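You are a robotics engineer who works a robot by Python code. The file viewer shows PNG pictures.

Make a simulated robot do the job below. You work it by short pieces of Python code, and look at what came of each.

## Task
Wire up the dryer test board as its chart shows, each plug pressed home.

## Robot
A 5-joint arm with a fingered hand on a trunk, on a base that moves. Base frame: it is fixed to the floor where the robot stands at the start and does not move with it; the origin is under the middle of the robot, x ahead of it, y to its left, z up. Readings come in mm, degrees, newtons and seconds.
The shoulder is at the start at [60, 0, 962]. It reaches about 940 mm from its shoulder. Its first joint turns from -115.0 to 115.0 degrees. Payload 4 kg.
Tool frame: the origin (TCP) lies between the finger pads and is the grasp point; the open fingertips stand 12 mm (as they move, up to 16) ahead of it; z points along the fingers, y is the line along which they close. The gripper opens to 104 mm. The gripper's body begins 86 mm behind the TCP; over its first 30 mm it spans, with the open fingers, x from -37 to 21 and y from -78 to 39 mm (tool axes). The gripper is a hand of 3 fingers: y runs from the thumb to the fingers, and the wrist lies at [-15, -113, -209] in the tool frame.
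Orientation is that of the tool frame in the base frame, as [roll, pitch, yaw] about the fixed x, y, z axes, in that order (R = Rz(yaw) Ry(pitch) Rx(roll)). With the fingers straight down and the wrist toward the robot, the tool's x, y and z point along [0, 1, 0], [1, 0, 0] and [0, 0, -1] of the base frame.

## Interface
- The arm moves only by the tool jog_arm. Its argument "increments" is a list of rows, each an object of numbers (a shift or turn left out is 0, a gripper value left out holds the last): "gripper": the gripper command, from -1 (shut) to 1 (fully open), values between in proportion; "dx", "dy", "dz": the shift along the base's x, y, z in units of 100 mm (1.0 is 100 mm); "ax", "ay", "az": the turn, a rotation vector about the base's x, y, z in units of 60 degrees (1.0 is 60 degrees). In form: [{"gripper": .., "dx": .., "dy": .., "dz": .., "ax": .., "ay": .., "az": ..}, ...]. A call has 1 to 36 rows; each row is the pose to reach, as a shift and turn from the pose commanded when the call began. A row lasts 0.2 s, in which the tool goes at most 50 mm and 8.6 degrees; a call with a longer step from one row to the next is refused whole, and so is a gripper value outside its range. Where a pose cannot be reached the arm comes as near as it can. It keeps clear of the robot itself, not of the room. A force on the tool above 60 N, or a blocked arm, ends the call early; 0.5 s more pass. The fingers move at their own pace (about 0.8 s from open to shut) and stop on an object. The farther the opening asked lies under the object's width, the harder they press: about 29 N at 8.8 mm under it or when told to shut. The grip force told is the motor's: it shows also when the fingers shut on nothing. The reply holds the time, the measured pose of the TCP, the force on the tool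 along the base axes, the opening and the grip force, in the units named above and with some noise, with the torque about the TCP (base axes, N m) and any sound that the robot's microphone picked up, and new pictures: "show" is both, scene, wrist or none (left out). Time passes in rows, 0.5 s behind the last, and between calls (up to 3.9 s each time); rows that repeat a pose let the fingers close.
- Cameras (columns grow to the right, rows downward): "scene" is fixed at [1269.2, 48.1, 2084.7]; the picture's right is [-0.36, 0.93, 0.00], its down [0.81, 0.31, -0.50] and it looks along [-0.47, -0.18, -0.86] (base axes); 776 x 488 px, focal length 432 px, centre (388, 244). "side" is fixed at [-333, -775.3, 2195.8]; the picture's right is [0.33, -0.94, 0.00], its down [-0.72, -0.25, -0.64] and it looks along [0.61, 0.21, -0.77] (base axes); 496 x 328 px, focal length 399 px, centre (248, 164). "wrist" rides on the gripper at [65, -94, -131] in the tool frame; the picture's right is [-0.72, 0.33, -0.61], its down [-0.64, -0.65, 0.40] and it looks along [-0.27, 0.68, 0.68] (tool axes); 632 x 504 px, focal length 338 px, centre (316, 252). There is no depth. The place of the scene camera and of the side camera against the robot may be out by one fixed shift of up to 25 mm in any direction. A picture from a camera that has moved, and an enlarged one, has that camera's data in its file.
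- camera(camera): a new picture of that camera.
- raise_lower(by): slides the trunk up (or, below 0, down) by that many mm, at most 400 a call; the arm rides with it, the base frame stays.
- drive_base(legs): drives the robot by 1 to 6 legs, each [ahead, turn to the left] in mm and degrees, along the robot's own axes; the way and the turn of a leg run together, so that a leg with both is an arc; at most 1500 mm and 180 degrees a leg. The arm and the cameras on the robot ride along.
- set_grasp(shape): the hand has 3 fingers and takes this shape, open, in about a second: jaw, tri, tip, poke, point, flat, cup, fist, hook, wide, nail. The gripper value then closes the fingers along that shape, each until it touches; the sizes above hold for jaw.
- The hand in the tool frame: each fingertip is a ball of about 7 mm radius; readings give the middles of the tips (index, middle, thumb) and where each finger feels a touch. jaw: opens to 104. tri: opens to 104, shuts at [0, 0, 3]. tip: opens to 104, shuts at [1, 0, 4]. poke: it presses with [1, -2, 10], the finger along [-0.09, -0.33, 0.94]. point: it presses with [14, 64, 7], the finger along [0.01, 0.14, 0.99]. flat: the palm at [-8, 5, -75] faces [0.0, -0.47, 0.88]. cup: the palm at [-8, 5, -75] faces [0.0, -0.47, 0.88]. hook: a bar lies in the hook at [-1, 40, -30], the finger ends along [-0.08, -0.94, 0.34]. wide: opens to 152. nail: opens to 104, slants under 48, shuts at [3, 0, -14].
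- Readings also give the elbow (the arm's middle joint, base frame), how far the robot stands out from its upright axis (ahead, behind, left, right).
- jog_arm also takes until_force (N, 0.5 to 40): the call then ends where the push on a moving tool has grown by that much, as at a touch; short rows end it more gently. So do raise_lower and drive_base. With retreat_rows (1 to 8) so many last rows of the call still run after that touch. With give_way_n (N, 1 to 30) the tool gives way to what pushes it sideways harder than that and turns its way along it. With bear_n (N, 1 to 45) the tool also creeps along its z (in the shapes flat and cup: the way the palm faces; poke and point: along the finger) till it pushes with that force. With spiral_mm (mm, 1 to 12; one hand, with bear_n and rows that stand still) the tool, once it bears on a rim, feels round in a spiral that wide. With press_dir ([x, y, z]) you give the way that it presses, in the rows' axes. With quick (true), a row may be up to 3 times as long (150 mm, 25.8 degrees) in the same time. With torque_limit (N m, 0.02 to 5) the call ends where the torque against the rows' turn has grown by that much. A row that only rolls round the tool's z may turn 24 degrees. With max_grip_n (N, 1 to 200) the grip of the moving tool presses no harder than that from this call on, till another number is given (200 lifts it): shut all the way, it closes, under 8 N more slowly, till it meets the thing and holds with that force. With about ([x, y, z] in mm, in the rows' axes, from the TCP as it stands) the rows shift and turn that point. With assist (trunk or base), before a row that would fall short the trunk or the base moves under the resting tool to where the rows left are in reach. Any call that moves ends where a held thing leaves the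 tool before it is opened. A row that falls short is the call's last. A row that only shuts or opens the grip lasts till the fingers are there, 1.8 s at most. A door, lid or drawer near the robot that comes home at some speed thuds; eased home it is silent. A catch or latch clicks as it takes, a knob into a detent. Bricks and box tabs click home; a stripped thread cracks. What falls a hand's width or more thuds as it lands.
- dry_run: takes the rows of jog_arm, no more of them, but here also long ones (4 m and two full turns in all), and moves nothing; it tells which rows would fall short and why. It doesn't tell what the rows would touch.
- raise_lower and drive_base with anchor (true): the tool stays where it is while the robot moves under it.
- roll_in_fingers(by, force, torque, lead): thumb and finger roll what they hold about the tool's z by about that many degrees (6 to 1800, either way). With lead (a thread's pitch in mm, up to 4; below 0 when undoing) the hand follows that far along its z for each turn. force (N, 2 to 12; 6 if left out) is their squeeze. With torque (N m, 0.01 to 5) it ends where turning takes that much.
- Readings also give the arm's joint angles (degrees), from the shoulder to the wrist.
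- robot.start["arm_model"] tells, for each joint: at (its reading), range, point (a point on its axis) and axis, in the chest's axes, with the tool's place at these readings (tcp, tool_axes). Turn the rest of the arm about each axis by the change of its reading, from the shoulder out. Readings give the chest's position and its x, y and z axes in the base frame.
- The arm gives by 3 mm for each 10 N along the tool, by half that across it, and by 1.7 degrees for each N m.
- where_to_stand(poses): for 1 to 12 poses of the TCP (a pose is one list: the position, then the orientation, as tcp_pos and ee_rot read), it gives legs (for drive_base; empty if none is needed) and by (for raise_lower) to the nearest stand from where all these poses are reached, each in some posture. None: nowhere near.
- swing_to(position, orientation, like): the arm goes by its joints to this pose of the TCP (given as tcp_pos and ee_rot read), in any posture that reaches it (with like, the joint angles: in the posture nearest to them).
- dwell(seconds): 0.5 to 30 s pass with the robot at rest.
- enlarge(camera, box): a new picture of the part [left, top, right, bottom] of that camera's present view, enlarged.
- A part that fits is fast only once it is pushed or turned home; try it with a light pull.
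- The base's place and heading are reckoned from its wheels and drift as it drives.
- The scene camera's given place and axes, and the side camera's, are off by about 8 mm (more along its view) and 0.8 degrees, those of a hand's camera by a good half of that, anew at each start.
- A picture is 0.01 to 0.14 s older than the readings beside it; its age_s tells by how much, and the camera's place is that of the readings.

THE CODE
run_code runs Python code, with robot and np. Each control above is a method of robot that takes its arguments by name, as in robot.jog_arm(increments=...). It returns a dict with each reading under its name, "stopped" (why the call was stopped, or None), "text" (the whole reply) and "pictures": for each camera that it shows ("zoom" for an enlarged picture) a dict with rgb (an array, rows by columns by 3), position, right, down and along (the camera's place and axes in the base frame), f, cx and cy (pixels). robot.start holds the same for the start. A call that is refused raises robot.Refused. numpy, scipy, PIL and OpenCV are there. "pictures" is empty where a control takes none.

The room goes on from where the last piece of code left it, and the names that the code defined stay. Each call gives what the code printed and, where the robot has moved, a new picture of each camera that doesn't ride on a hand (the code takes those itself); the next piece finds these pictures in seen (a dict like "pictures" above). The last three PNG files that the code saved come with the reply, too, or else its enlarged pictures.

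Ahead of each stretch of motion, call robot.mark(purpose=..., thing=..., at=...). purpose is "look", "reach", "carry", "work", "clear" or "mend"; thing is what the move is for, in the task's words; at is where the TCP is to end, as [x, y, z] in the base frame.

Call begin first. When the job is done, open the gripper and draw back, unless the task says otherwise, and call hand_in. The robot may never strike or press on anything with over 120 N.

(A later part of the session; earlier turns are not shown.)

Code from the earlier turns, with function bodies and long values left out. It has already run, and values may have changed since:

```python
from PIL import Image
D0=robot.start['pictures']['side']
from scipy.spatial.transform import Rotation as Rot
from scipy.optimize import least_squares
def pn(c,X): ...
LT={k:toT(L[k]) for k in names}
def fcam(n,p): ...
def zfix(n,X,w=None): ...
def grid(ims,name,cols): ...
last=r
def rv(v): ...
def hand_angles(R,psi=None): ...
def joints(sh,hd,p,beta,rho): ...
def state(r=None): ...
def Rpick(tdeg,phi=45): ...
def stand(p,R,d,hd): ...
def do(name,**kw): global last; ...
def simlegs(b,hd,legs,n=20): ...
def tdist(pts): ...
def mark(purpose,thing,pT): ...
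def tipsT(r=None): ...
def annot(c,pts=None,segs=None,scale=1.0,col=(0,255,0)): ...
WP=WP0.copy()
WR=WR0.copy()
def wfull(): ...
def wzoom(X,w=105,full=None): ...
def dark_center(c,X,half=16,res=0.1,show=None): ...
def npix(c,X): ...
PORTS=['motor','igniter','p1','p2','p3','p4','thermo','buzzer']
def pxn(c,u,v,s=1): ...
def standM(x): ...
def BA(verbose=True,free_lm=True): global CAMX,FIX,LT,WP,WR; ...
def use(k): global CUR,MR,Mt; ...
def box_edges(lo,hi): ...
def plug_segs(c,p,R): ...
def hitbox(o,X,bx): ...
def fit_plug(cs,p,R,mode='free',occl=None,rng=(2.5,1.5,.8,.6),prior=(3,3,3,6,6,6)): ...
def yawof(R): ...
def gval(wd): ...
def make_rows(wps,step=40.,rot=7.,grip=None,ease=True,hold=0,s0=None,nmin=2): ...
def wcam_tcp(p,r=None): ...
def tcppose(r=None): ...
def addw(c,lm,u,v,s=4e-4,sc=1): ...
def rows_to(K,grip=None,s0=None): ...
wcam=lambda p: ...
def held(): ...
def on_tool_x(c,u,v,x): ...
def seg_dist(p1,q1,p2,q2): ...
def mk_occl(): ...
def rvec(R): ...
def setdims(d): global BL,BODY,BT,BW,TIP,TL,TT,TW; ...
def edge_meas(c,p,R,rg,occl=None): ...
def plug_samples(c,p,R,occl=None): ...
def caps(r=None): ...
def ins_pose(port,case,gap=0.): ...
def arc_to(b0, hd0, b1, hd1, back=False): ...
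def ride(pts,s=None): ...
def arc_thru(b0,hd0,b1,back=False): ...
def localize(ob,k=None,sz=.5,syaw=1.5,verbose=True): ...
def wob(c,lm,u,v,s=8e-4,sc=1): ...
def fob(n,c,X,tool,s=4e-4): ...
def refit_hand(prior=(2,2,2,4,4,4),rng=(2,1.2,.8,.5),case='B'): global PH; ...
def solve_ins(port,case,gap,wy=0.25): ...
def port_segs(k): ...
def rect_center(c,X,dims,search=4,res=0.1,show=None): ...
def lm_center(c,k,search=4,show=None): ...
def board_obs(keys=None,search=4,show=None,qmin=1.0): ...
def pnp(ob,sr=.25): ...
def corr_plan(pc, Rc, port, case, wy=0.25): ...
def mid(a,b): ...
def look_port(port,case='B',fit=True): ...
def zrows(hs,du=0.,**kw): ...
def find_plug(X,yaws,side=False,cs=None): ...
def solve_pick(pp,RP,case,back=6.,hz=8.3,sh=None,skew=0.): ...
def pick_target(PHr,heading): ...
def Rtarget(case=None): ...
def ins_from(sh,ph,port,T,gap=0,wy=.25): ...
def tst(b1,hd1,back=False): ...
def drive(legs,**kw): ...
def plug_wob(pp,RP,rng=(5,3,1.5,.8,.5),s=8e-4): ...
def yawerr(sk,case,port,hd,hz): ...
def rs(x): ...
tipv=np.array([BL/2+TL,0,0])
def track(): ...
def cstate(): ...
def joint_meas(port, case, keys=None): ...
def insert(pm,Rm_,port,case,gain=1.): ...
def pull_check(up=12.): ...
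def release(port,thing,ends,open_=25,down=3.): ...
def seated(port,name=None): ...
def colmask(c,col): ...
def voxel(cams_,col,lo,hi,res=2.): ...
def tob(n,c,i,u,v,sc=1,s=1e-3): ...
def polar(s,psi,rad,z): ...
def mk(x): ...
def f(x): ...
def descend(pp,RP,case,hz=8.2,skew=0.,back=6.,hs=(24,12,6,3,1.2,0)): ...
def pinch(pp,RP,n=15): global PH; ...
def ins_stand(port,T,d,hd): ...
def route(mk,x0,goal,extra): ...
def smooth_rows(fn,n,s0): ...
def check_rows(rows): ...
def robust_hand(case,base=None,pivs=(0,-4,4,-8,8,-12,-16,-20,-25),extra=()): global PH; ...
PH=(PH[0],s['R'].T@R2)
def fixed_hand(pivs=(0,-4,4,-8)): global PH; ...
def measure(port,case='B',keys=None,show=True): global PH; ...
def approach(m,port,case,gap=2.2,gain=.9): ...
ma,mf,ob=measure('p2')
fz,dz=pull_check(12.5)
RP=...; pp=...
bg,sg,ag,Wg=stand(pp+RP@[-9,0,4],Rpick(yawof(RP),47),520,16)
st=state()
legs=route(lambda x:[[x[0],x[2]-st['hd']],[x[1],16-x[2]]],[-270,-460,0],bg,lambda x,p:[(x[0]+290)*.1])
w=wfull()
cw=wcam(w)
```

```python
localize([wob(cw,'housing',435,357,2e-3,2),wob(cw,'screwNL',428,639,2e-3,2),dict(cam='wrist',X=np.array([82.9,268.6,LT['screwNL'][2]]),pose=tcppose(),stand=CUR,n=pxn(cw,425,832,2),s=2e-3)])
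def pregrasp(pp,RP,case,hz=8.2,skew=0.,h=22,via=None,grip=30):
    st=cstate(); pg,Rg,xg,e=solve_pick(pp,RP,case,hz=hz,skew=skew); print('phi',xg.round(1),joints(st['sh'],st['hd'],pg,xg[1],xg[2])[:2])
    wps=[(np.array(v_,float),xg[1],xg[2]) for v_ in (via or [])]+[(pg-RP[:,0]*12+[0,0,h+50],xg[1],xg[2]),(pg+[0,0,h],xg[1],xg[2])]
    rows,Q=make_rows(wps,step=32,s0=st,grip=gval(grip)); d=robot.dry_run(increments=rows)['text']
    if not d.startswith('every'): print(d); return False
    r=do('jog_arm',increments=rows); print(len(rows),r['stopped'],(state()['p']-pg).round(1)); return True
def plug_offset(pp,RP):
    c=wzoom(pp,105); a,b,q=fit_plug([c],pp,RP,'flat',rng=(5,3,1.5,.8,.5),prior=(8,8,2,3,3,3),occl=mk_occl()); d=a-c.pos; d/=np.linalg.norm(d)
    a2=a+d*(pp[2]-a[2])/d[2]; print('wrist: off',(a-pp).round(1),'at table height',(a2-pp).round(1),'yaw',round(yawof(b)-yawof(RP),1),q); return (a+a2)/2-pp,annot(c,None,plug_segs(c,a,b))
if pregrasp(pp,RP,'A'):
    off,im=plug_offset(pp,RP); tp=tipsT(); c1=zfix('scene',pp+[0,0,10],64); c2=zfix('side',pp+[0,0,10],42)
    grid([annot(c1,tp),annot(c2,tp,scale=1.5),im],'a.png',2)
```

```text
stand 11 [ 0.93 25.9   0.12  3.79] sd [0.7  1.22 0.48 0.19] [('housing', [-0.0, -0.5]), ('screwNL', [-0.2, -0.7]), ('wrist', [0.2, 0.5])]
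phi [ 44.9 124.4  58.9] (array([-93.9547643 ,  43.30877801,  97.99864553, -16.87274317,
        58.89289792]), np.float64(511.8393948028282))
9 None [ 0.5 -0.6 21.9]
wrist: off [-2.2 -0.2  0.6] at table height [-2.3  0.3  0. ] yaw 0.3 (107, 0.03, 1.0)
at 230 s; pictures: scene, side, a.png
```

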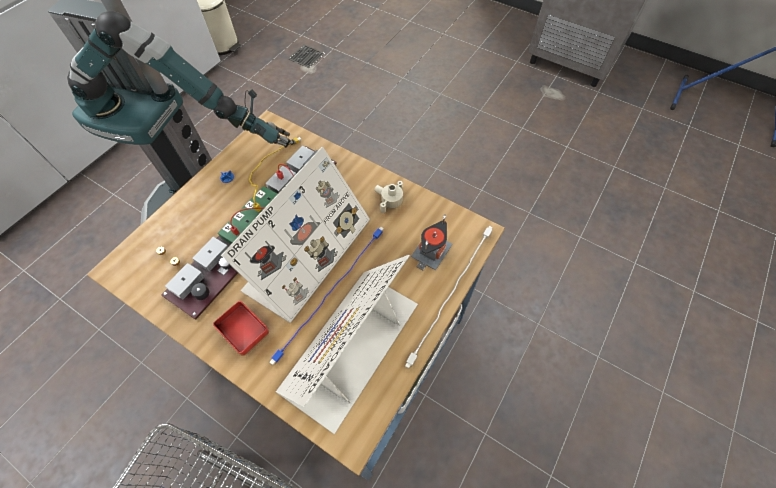

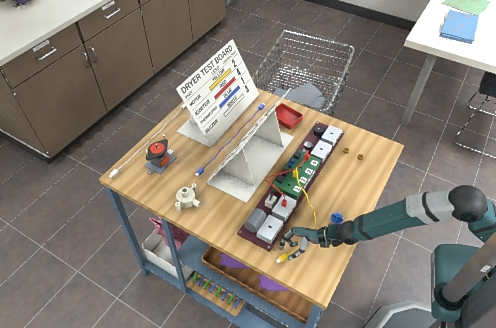

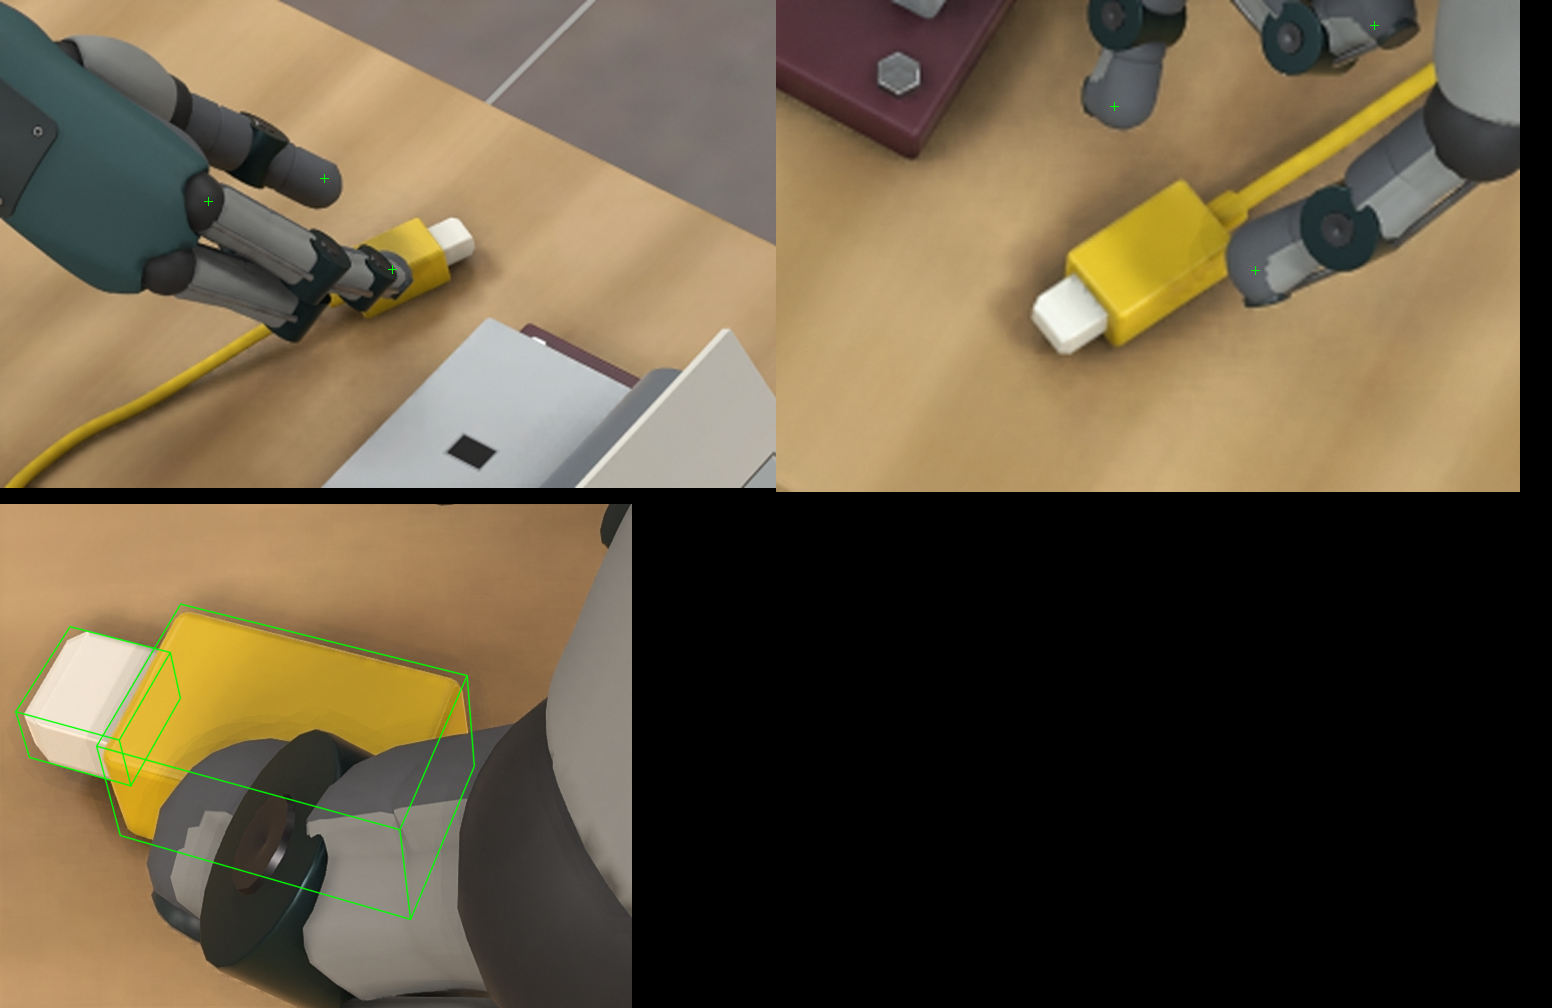

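```python
pp=pp+[off[0],off[1],0]; r=descend(pp,RP,'A'); tm=RP.T@(tipsT()[[0,2]].mean(0)-pp); print(tm)
if abs(tm[1])<3 and tm[2]<4:
    pinch(pp,RP,22); im0=refit_hand(case='A',rng=(3,1.5,.8,.5))
    TGT=pick_target(PH[1],47); ai=hand_angles(TGT@PH[1].T); print(ai); st=cstate()
    mark('carry','yellow lead plug to the motor',LT['motor']+[0,0,25])
    rows,Q=make_rows([(st['p']+[0,0,40],st['beta'],st['rho']-4),(np.array([100,205,990.]),128,0),(np.array([125,225,1025.]),ai[1],ai[2])],step=25,rot=7.5,s0=st)
    d=robot.dry_run(increments=rows)['text']; print(len(rows),d[:100])
    if d.startswith('every'):
        r=do('jog_arm',increments=rows); print(r['stopped'],r['wrist_force'],r['finger_force'],r['fingertips'])
        im1=refit_hand(case='A',rng=(3,1.5,.8,.5)); PHw=PH; ims=fixed_hand((0,-3,3)); grid([im0,im1]+ims,'a.png',2)
        PH=(PHw[0],Rot.from_matrix([PH[1],PHw[1]]).mean().as_matrix())
        s=state(); b1=ins_stand('motor',TGT,580,-50); print(b1); legs=arc_thru(s['base'],s['hd'],b1[0],back=True); pts=simlegs(s['base'],s['hd'],legs); print(legs,pts[-1],tdist(pts).min(),ride(pts)[::4].round().tolist())
```

```text
down None touch [None, None, [-5.2, -24.8, 12.0]] [0.1, -0.2, 1.1] [1.6 1.7 0.1] tips [[90.3, 226.6, 889.3], [71.0, 185.9, 890.4]] phi 45.3
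[-6.40008856 -2.29341885  2.04768122]
pinch 15.0 9.8 [[-0.1, 13.0, 3.9], [-8.2, -2.4, -53.8], [0.4, -14.9, 2.9]] [[0.4, 8.4, 4.3], None, [1.4, -9.3, 2.6]] [0.7, 0.2, 0.0]
in hand: shift [-0.77 -1.95  1.19] turn [-3.01  0.44  1.32] (123, 0.04, 1.0)
(np.float64(48.67587762580837), np.float64(123.71449506767655), np.float64(-57.33748188577545))
19 every row is in reach
fingertips at the last pose, as now bent (base frame): [[382.0, -672.0, 1022.0
None [-0.1, 0.8, -0.4] 10.0 [[-0.1, 13.0, 3.9], [-8.0, -2.5, -58.0], [0.4, -14.9, 2.9]]
in hand: shift [0.15 0.01 0.18] turn [ 0.27 -1.39  0.  ] (124, 0.02, 1.0)
fixed fit: shift [ 1.9  1.2 -1.8] turn [-1.8  1.   0.4] (125, 0.04, 0.97)
theta 44.9 pinch in plug [-8.  -0.8  2.4]
(array([-425.98748209, -201.34141839]), array([-387.42022551, -247.30408498]), (np.float64(47.668996972646504), np.float64(122.98861099486253), np.float64(-57.99441330851325)), array([   3.15910162,  181.4706685 , 1101.13354967]))
[[-813.3, -70.1]] [-426.24344482 -201.4671563   -55.11511145] 450.0196943752299 [[129.0, 224.0], [140.0, 221.0], [149.0, 215.0], [157.0, 206.0], [162.0, 196.0]]
at 238 s; pictures: scene, side, a.png
```

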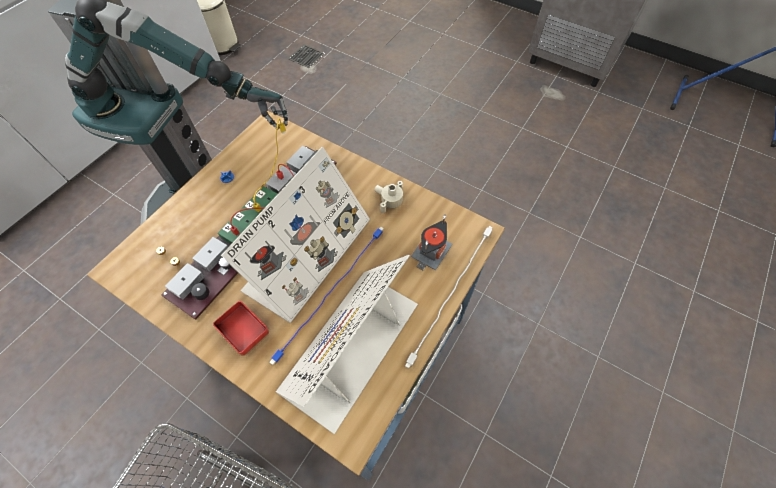

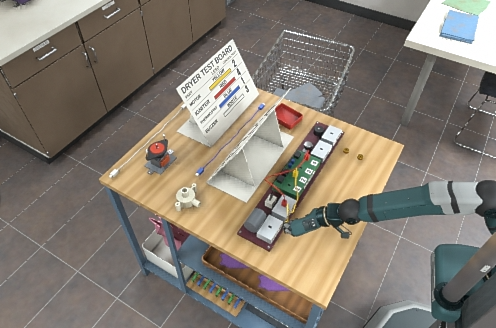

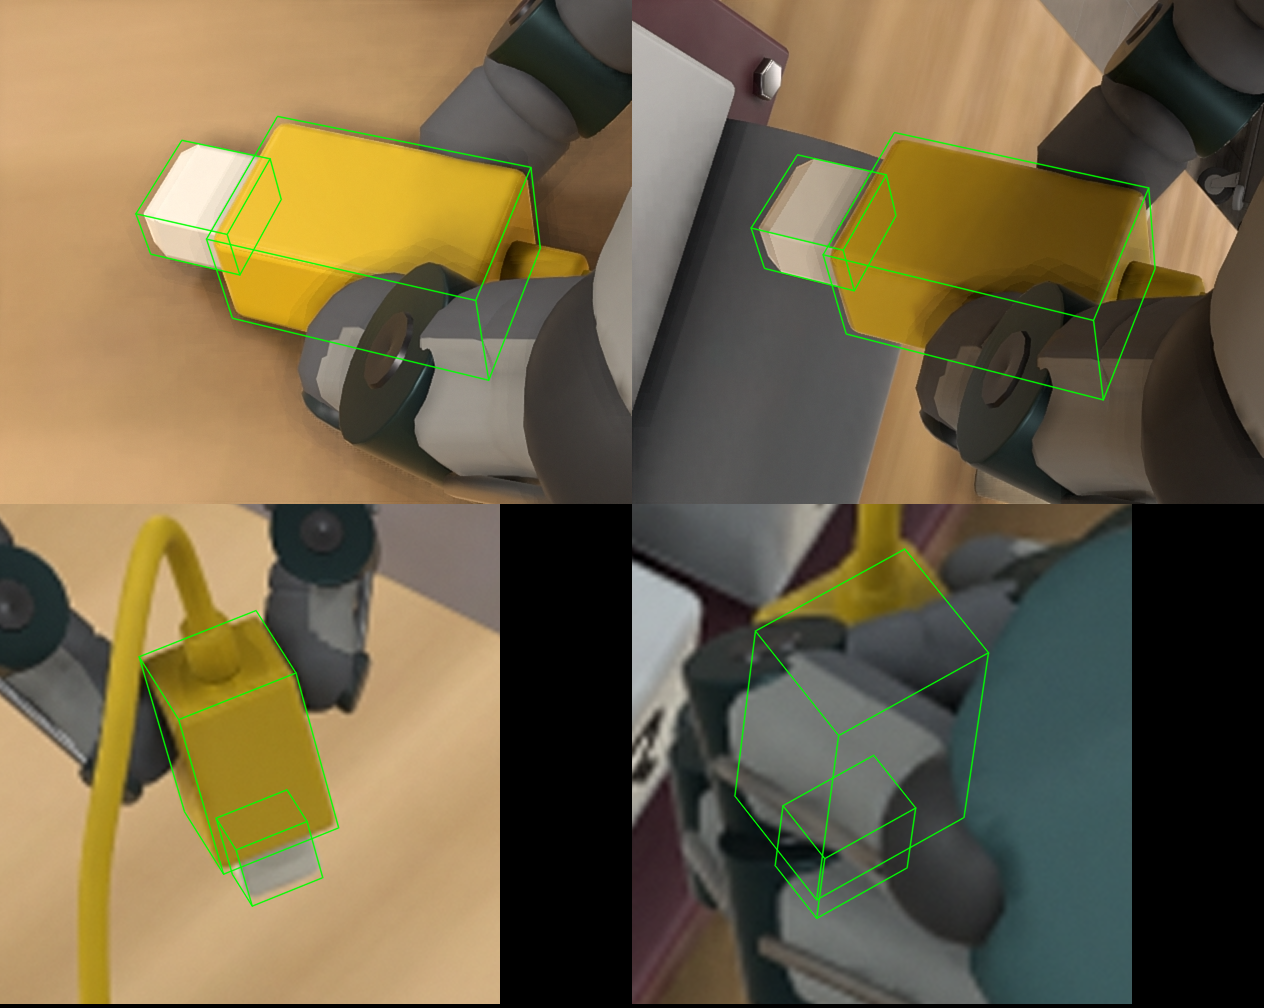

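```python
s=state(); b1=ins_stand('motor',TGT,612,-51); legs=arc_thru(s['base'],s['hd'],b1[0],back=True); pts=simlegs(s['base'],s['hd'],legs); print(b1[0],legs,pts[-1],ride(pts)[::4].round().tolist(),ride(pts)[-1])
r=drive(legs)
sh_=[]; w=wfull(); cw=wcam(w); Image.fromarray(annot(cw,np.array([LT[k] for k in PORTS+['l1','l2','screwNL']]),scale=2)).save('b.png')
ob=board_obs(search=14,show=sh_); grid(sh_,'a.png',5)
```

```text
[-446.72865323 -224.33186541] [[-820.0, -65.9]] [-446.79197224 -224.22096197  -50.91511145] [[126.0, 224.0], [125.0, 220.0], [123.0, 215.0], [121.0, 212.0], [117.0, 209.0]] [114.21125089 207.57483798]
legs [[-820.0, -65.9]] min clearance 464.0 end [-447. -224.  -51.]
stopped None cut leg 1 heard None base [-467. -236.] -48.8 tcp [  77.  218. 1025.] t 243.0
   motor [-3.6 -2.2] 2.28;   p3 [-2.1 -5.1] 1.91;   thermo [-1.9 -6.6] 2.15;   buzzer [-0.8 -7.9] 1.3;   l1 [-2.9 -4.2] 3.17;   l2 [-2.7 -4.7] 3.12;   l3 [-2.5 -5.2] 2.01;   l4 [-2.4 -5.8] 2.82;
at 243 s; pictures: scene, side, b.png, a.png
```

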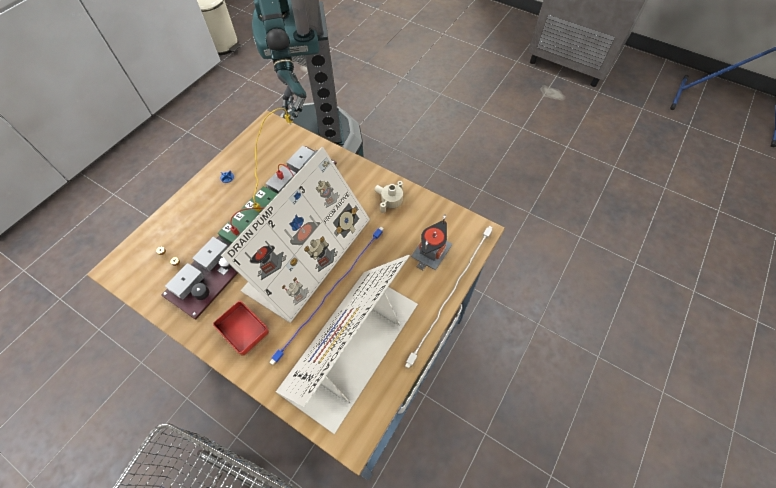

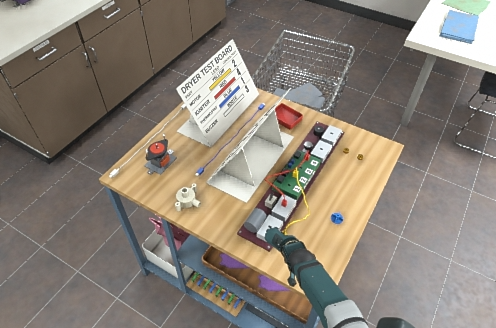

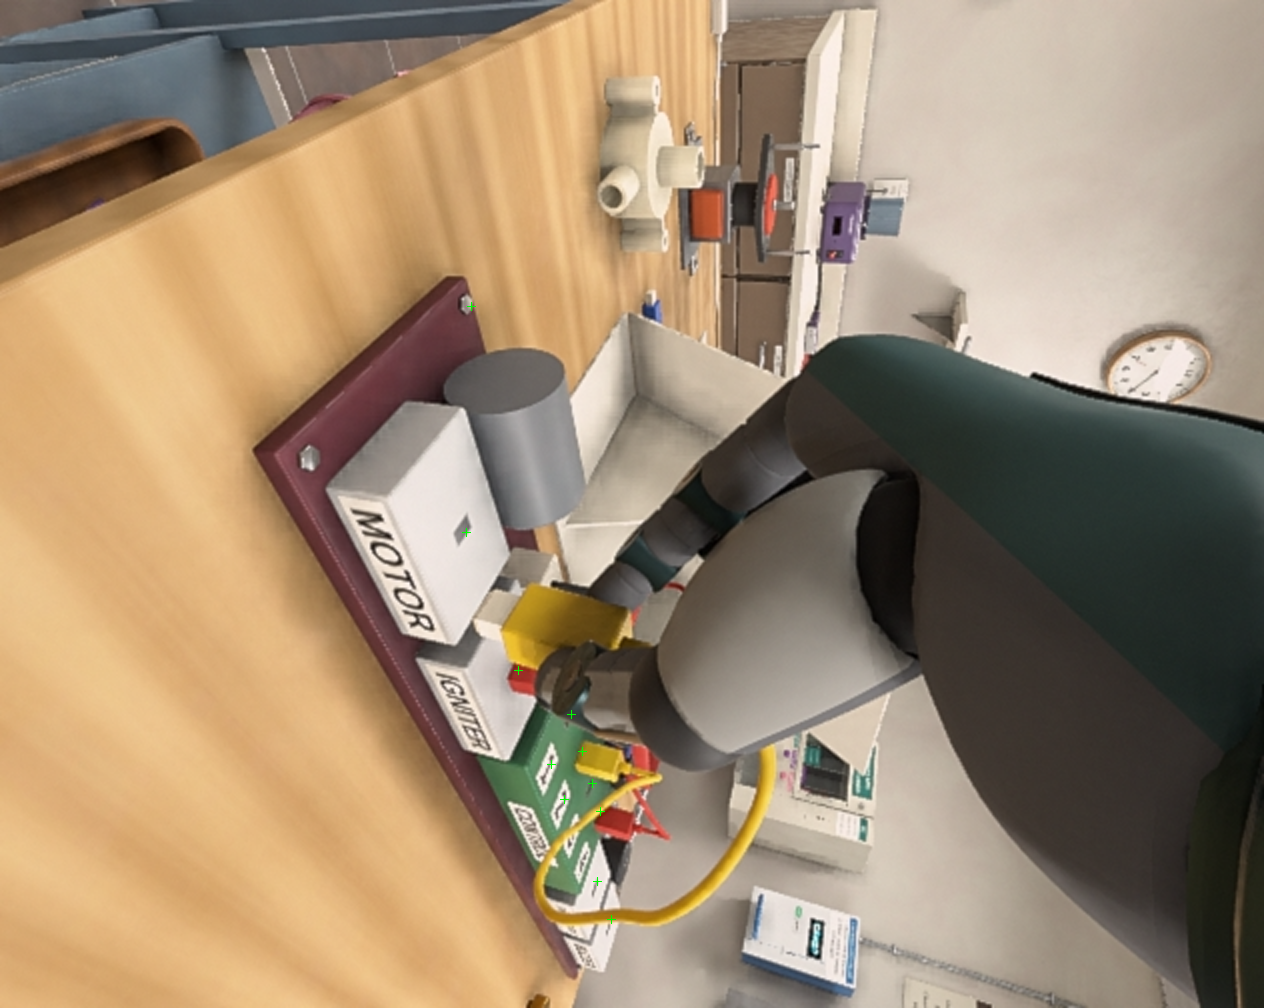

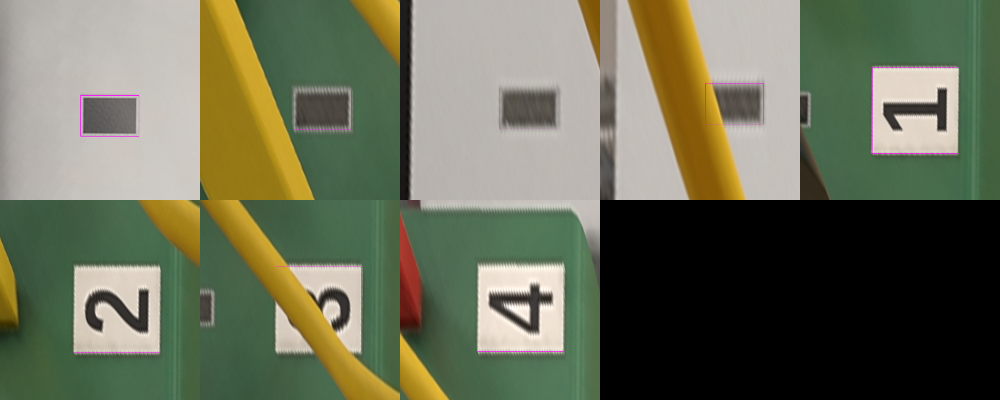

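```python
print(cstate())
print(PH, TGT)
```

```text
{'p': array([  76.52041166,  217.99254693, 1025.1255376 ]), 'R': array([[-7.15929544e-01,  2.67797834e-02,  6.97658750e-01],
       [ 3.74585568e-02,  9.99298179e-01,  8.12699227e-05],
       [-6.97166942e-01,  2.61914735e-02, -7.16430221e-01]]), 'sh': array([-427.43038643, -281.59731399, 1062.06569221]), 'hd': np.float64(-48.75184265252896), 'base': array([-466.98896944, -236.48646876]), 'psi': np.float64(46.541652578207184), 'beta': np.float64(123.80760078473267), 'rho': np.float64(-56.945117798565406)}
(array([ 4.2650409 , -0.75786795,  8.16807163]), array([[ 0.71128143, -0.0155827 ,  0.70273459],
       [-0.02736532, -0.99961019,  0.00553241],
       [ 0.70237445, -0.02316565, -0.71143059]])) [[-0.  0. -1.]
 [-0. -1.  0.]
 [-1.  0.  0.]]
at 243 s; pictures: none, as the robot has not moved
```

```python
localize(ob)
im=refit_hand(case='A')
st=cstate(); print(st['base'].round(),st['hd'].round(1),st['p'].round(1))
p_,b_,r_,e=ins_from(st['sh'],PH,'motor',TGT,gap=10); print(p_.round(1),b_,r_,e.round(1),joints(st['sh'],st['hd'],p_,b_,r_)[:2])
w=wfull()
grid([im,w['rgb']],'a.png',2)
Image.fromarray(robot.camera(camera='scene')['pictures']['scene']['rgb']).resize((1552,976)).save('b.png')
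```

```text
stand 12 [ 5.83 31.26 -0.37  4.37] sd [0.45 0.22 0.21 0.04] [('motor', [0.3, -0.0]), ('p3', [-0.1, 0.0]), ('thermo', [-0.2, 0.3]), ('buzzer', [-0.3, -0.7]), ('l1', [-0.0, -0.0]), ('l2', [-0.1, 0.1]), ('l3', [-0.2, 0.2]), ('l4', [-0.0, 0.0])]
in hand: shift [ 0.3  -0.14  0.29] turn [ 1.   -1.12 -2.37] (115, 0.05, 1.0)
[-457. -240.] -48.2 [  81.5  220.  1024.6]
[140.8 299.6 968. ] 123.97368992653199 -60.8559406032081 [0.  0.  0.9] (array([-96.16358839,  52.53486278,  62.16419818,   9.27462897,
       -60.8559406 ]), np.float64(632.9844101858262))
at 243 s; pictures: a.png, b.png
```

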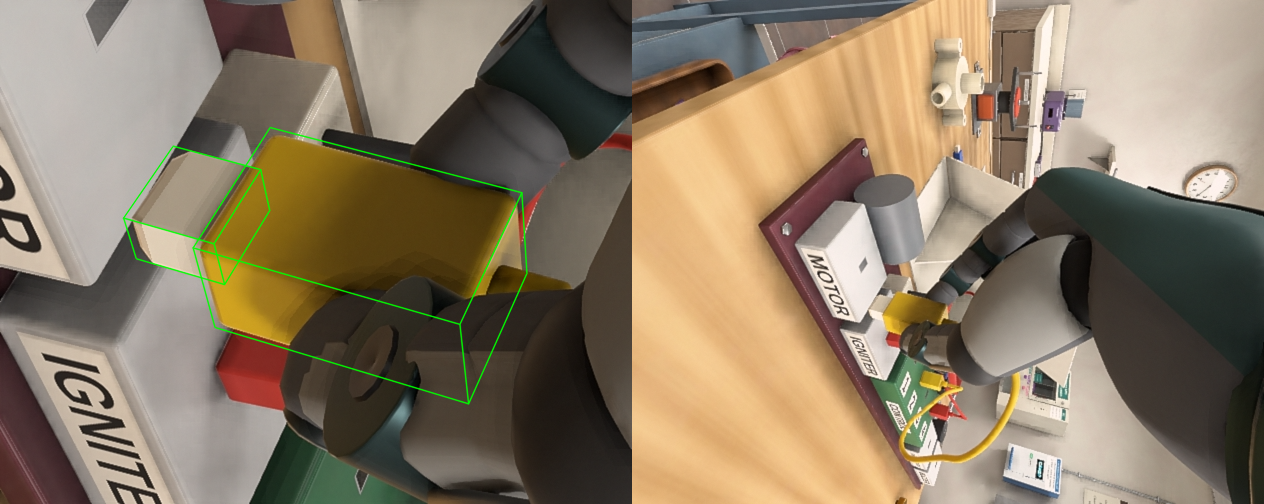

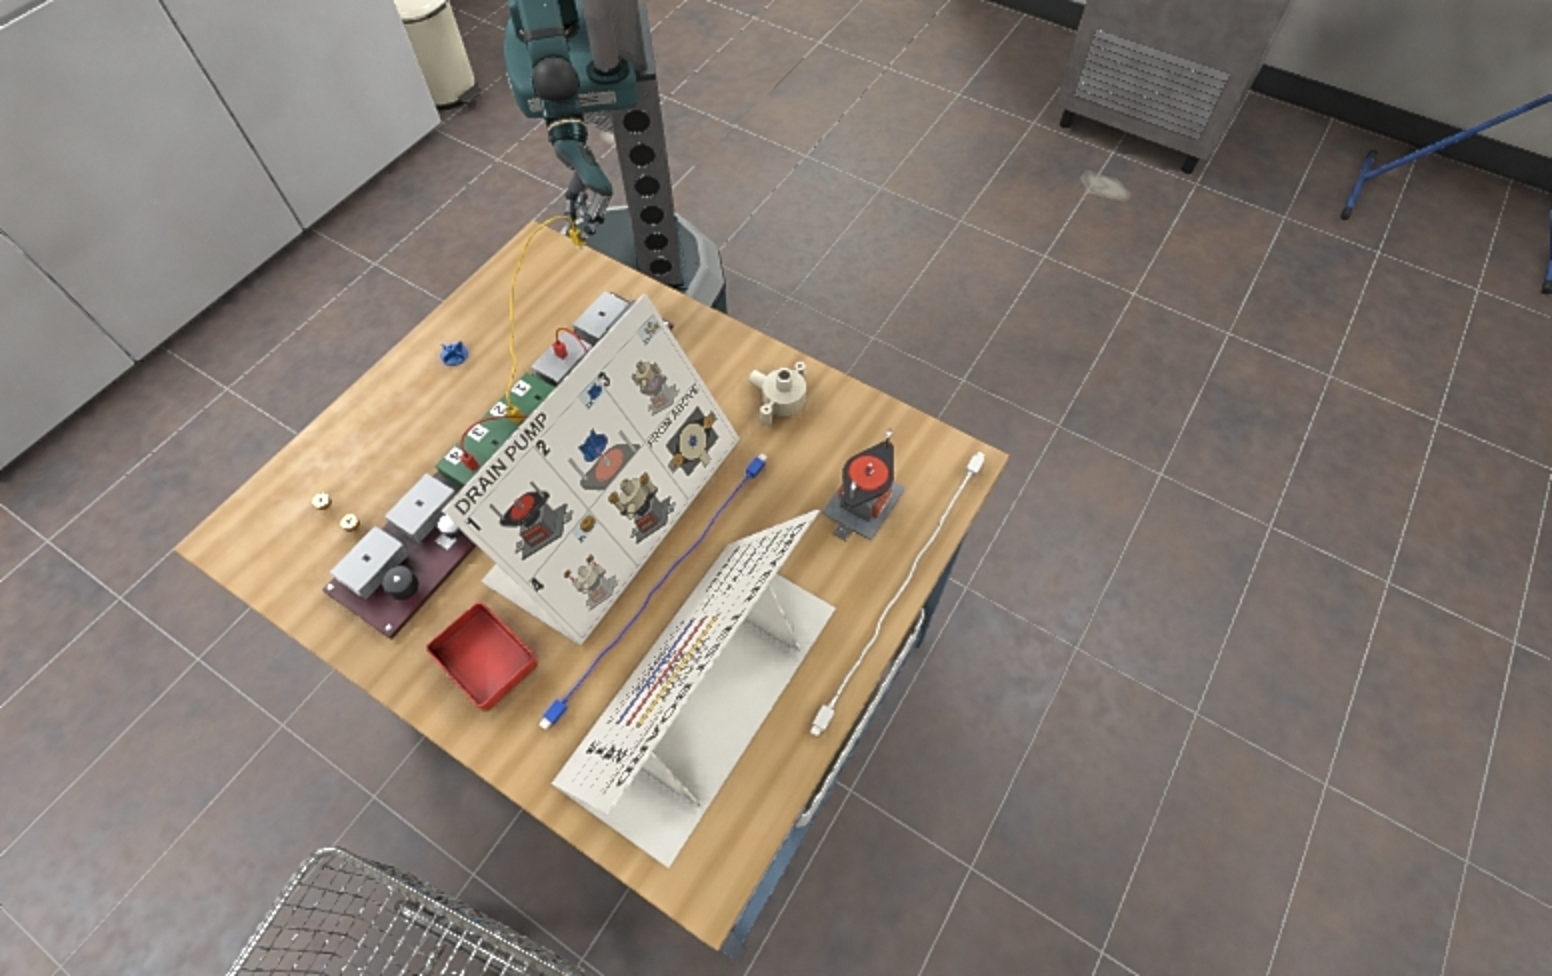

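```python
st=cstate()
rows,Q=make_rows([(p_+[-4,-6,22],b_,r_),(p_,b_,r_)],step=25,s0=st)
d=robot.dry_run(increments=rows)['text']; print(d,len(rows))
if d.startswith('every'):
    mark('carry','yellow plug to the motor port',p_-[0,0,21])
    r=do('jog_arm',increments=rows); print(r['stopped'],state()['p']-p_,r['wrist_force'],r['finger_force'])
    m,mf,ob=measure('motor','A')
```

```text
every row is in reach
fingertips at the last pose, as now bent (base frame): [[426.0, -604.0, 965.0], [384.0, -608.0, 1014.0], [417.0, -631.0, 964.0]] 8
None [ 0.24600798 -0.93193703  0.14373143] [0.7, -0.1, -1.2] 10.0
   motor [0.2 0.8] 2.34;   p1 [-0.5  1. ] 0.56;   p3 [-0.5  0.3] 1.57;   l1 [-0.6  1. ] 3.39;   l2 [-1.   1.1] 3.17;
pnp [-2.06 -2.25  1.34  0.02  0.15  0.15] res 1.6
fixed: tip-port [-1.56 -5.87  7.7 ] [-5.2   4.16  2.79] (80, 0.04, 0.98)
all:   tip-port [ 0.02 -4.01 10.26] [-5.38  4.2   2.6 ] (129, 0.09, 0.83)
in hand: shift [ 1.4  -1.52 -3.7 ] turn [-1.7  -4.04  5.77]
at 245 s; pictures: scene, side, a.png
```

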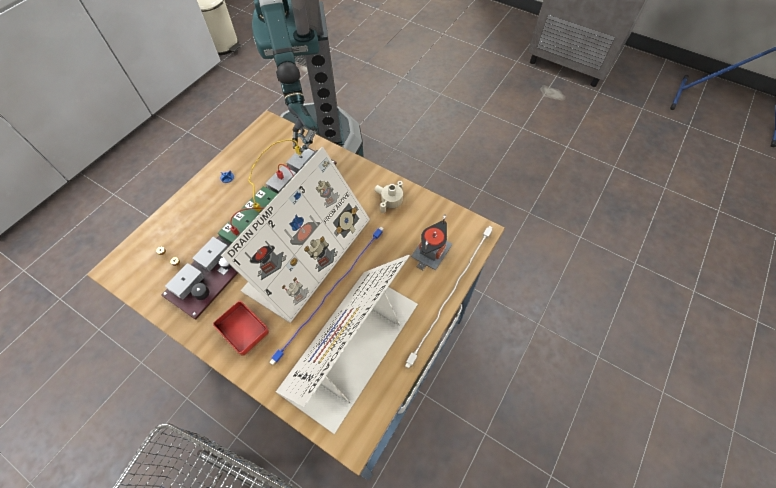

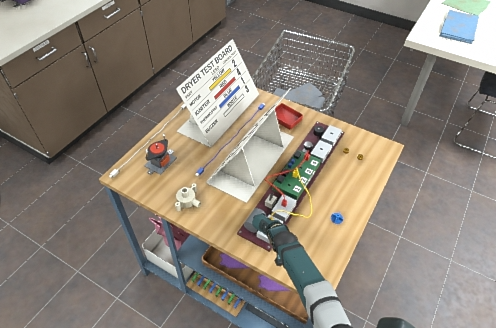

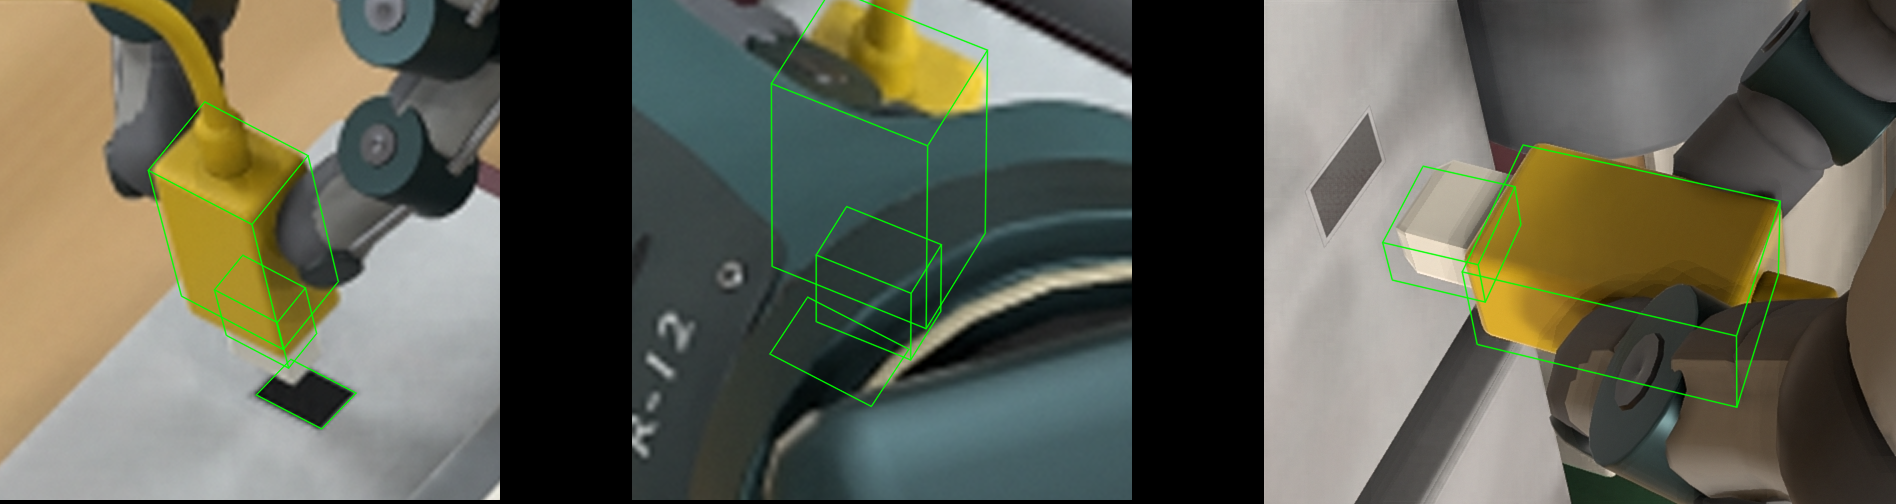

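```python
port='motor'
PH0=(np.array([ 4.2650409 , -0.75786795,  8.16807163]), np.array([[ 0.71128143, -0.0155827 ,  0.70273459],[-0.02736532, -0.99961019,  0.00553241],[ 0.70237445, -0.02316565, -0.71143059]]))
PH=PH0
im0=refit_hand(case='A',rng=(3,2,1.2,.8,.5)); im0=refit_hand(case='A'); 
pe,Re=held(); print('reported: tip-port',(pe+Re@tipv-LT[port]).round(2),rvec(Re@TGT.T).round(2))
s=state(); oc=mk_occl()
c1=zfix('scene',pe-[0,0,12],64); c2=zfix('side',pe-[0,0,12],42)
cz=wzoom(pe+Re@[6,0,0],130)
res=[]
for d in [(0,0,0),(-2,-2,1.3),(2,2,-1.3),(0,-2,0),(0,0,-2),(-2,0,0),(-1,-1,0)]:
    a,b,q=fit_plug([c1],pe+d,Re,occl=oc,rng=(2.5,1.5,1.,.7,.6),prior=(2,2,2,2,2,2)); print(d,(a+b@tipv-LT[port]).round(2),rvec(b@TGT.T).round(2),q); res.append((q[0]*q[2]/(1+3*q[1]),a,b))
_,a,b=max(res,key=lambda o:o[0])
grid([annot(c1,None,plug_segs(c1,a,b)+port_segs(port),scale=2)[240:740,520:1020],annot(c1,None,plug_segs(c1,pe,Re)+port_segs(port),scale=2)[240:740,520:1020],annot(cz,None,plug_segs(cz,pe,Re)+port_segs(port))],'a.png',3)
```

```text
in hand: shift [ 0.28 -0.02  0.03] turn [ 1.02 -0.3  -2.33] (122, 0.03, 0.99)
in hand: shift [ 0.01 -0.03 -0.02] turn [ 0.22 -0.    0.03] (122, 0.03, 1.0)
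reported: tip-port [ 0.89 -0.83 10.16] [ 0.34 -0.76  0.49]
(0, 0, 0) [ 3.52  0.42 10.11] [ 1.58 -1.17  0.36] (121, 0.05, 0.99)
(-2, -2, 1.3) [ 1.06 -2.9  11.44] [ 0.28 -0.86  0.81] (55, 0.02, 0.96)
(2, 2, -1.3) [ 4.55  1.61 11.85] [ 1.37 -1.07  0.37] (120, 0.05, 0.99)
(0, -2, 0) [-0.95 -5.18  8.71] [-5.25  4.14  2.32] (79, 0.04, 0.97)
(0, 0, -2) [ 2.72 -0.51  8.77] [ 1.68 -1.25  0.37] (121, 0.05, 0.99)
(-2, 0, 0) [-0.04  0.19  9.81] [ 1.59 -1.07  0.88] (38, 0.11, 0.97)
(-1, -1, 0) [-0.12 -4.19 10.1 ] [-5.32  4.19  2.22] (79, 0.04, 0.97)
at 245 s; pictures: a.png
```

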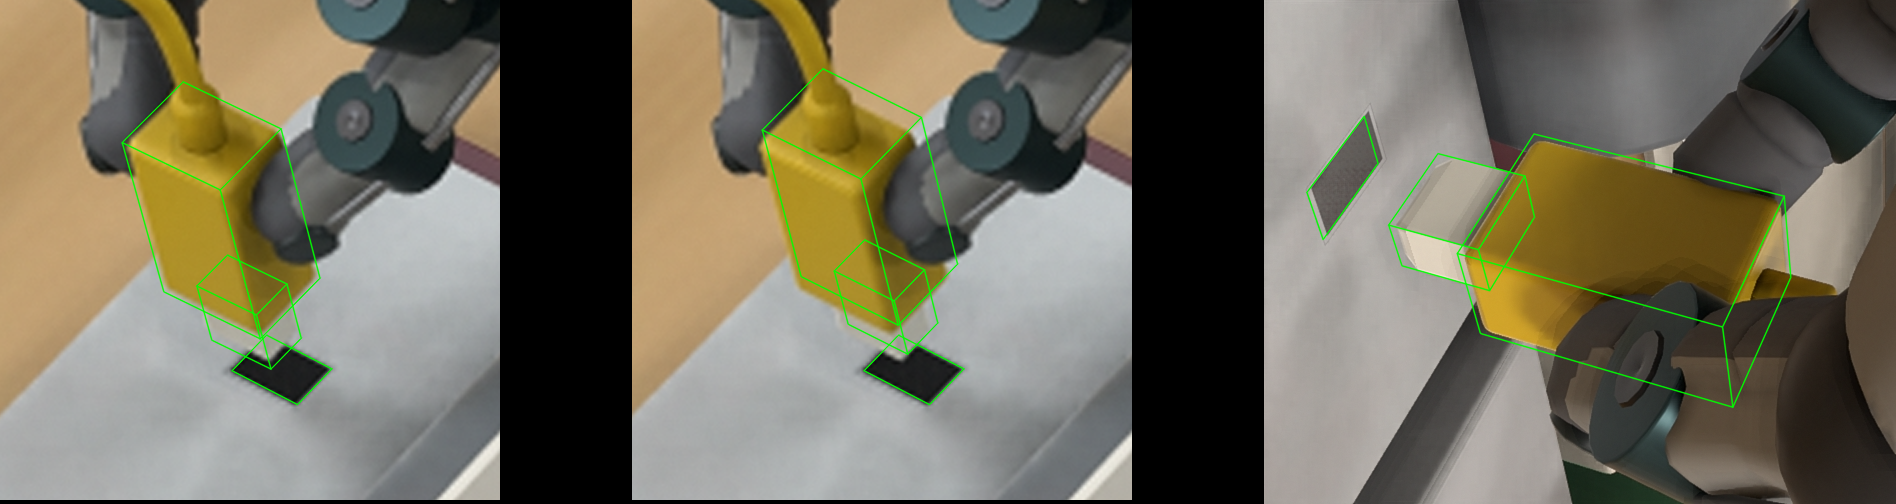

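```python
def pnp2(ob,sp=1.0,sr=.15,wt=None):
    s=state()
    def rs(x):
        A=rv(x[3:]); c=(s['p']+x[:3]+A@s['R']@WP,A@s['R']@WR); return np.concatenate([(pn(c,LT[o['lm']])-o['n'])/o['s']*(wt(o) if wt else 1) for o in ob]+[x[:3]/sp,x[3:]/sr])
    so=least_squares(rs,np.zeros(6),loss='soft_l1',f_scale=2); print('pnp',so.x.round(2),'res',np.abs(so.fun[:-6]).max().round(1)); return s['p']+so.x[:3],rv(so.x[3:])@s['R']
def measure2(port,case,use_side=True,show=True,keys=None):
    global PH
    ob=board_obs(keys,search=5); tp_,tR_=pnp2(ob,wt=lambda o:1. if o['lm']==port else .4) if ob else (state()['p'],state()['R'])
    pe,Re=held(); cz=wzoom(pe+Re@([-10,0,0] if case=='B' else [6,0,0]),105 if case=='B' else 130); oc=mk_occl(); s=state()
    pw,Rw,q=fit_plug([cz],pe,Re,occl=oc,rng=(2,1.2,.8,.5),prior=(2,2,2,4,4,4)); ph=(s['R'].T@(pw-s['p']),s['R'].T@Rw)
    pw,Rw=tp_+tR_@ph[0],tR_@ph[1]; print('wrist: tip-port',(pw+Rw@tipv-LT[port]).round(2),rvec(Rw@TGT.T).round(2),q)
    cz.pos=tp_+tR_@WP; cz.R=tR_@WR
    c1=zfix('scene',pw-[0,0,12],64); c2=zfix('side',pw-[0,0,12],42); fx=[c1,c2] if use_side else [c1]; out=[]
    for d in [(0,0,0),(2,0,0),(-2,0,0),(0,2,0),(0,-2,0),(0,0,-2),(2,2,0)]:
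        a,b,q=fit_plug(fx,pw+d,Rw,occl=oc,rng=(2.5,1.5,1.,.7,.6),prior=(2,2,2,3,3,3)); out.append((q[0]*q[2]/(1+3*q[1]),a,b,q))
    _,p2,R2,q=max(out,key=lambda o:o[0]); print('fixed: tip-port',(p2+R2@tipv-LT[port]).round(2),rvec(R2@TGT.T).round(2),q)
    p3,R3,q=fit_plug(fx+[cz],(p2+pw)/2,R2,occl=oc,rng=(2,1.5,1.2,.8,.6),prior=(3,3,3,3,3,3)); print('all:   tip-port',(p3+R3@tipv-LT[port]).round(2),rvec(R3@TGT.T).round(2),q)
    new=(tR_.T@(p3-tp_),tR_.T@R3); print('in hand: shift',(PH[1].T@(new[0]-PH[0])).round(2),'turn',rvec(PH[1].T@new[1]).round(2)); PH=new
    if show: grid([annot(c1,None,plug_segs(c1,p3,R3)+port_segs(port),scale=2)[240:740,520:1020],annot(c2,None,plug_segs(c2,p3,R3)+port_segs(port),scale=3)[240:740,500:1000],annot(cz,None,plug_segs(cz,p3,R3)+port_segs(port))],'a.png',3)
    return (p3,R3),(p2,R2),(pw,Rw)
m,mf,mw=measure2('motor','A',use_side=False)
```

```text
motor [0.2 0.8] 2.29;   p1 [-0.5  1. ] 0.57;   p3 [-0.5  0.3] 1.58;   l1 [-0.6  1. ] 3.28;   l2 [-1.   1.1] 3.14;
pnp [-0.26 -0.82  0.03 -0.01 -0.03 -0.05] res 1.0
wrist: tip-port [ 0.66 -1.65 10.18] [ 0.31 -0.77  0.39] (122, 0.04, 0.99)
fixed: tip-port [ 3.54  0.53 10.18] [ 1.63 -1.1   0.27] (119, 0.05, 0.97)
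all:   tip-port [ 2.74 -0.18  9.12] [ 1.34 -0.79  1.05] (237, 0.14, 0.83)
in hand: shift [ 1.12 -1.   -2.09] turn [-0.6  -0.01 -1.02]
at 245 s; pictures: a.png
```

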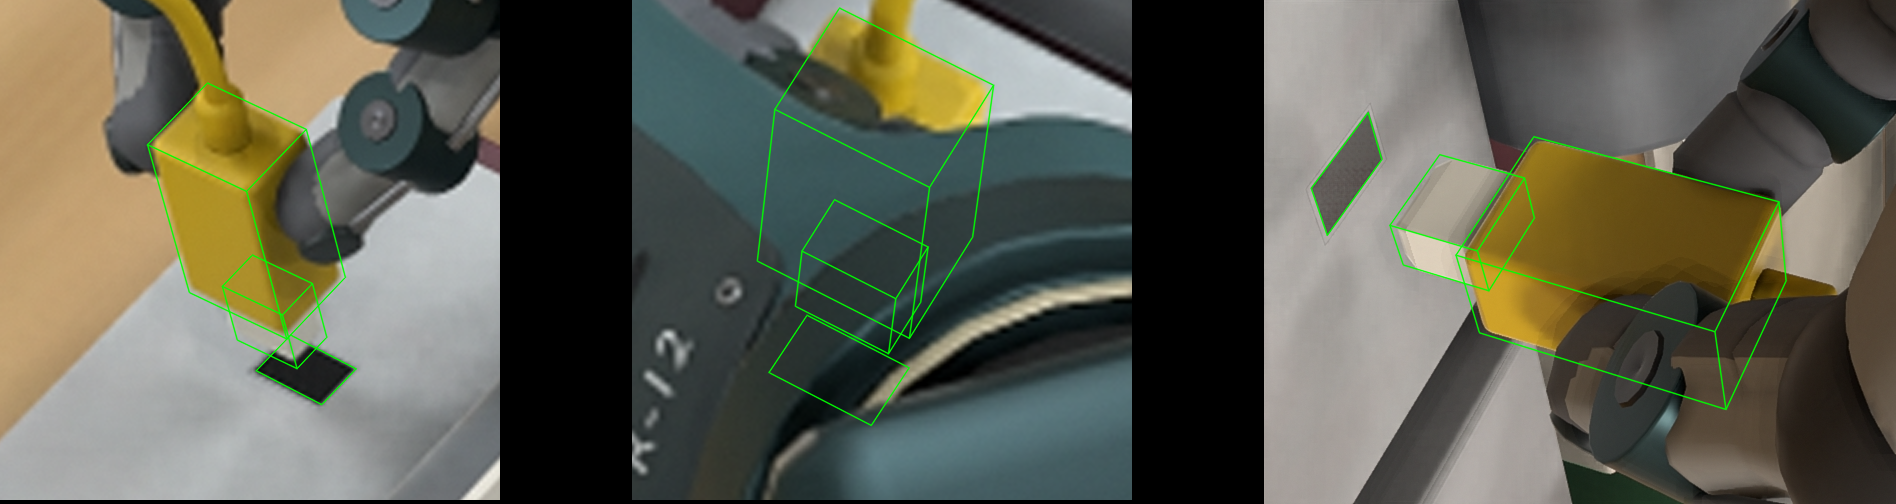

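```python
approach(m,'motor','A')
m,mf,mw=measure2('motor','A',use_side=True)
```

```text
approach [-2.   0.9 -9. ] err [0.1 0.1 1.4] [-0.2, -0.3, -0.4] 9.4 [[-0.1, 13.0, 3.9], [-8.1, -1.9, -58.7], [0.7, -14.8, 3.3]]
   motor [-0.6  0. ] 1.49;   p1 [-0.4  0.3] 0.63;   p3 [ 1.2 -0.2] 1.38;   l1 [-0.2  0.4] 3.13;   l2 [0.2 0.5] 2.87;
pnp [ 0.28 -0.25  0.23 -0.01  0.06  0.03] res 1.4
wrist: tip-port [-0.95 -0.6   3.31] [-1.44  0.21  0.91] (123, 0.04, 1.0)
fixed: tip-port [1.15 1.09 3.38] [-0.09 -0.08  0.77] (119, 0.04, 0.98)
all:   tip-port [0.52 0.43 2.52] [-0.69  0.16  1.48] (237, 0.11, 0.95)
in hand: shift [-0.27  0.16  0.46] turn [-0.04 -0.23  0.49]
at 246 s; pictures: scene, side, a.png
```

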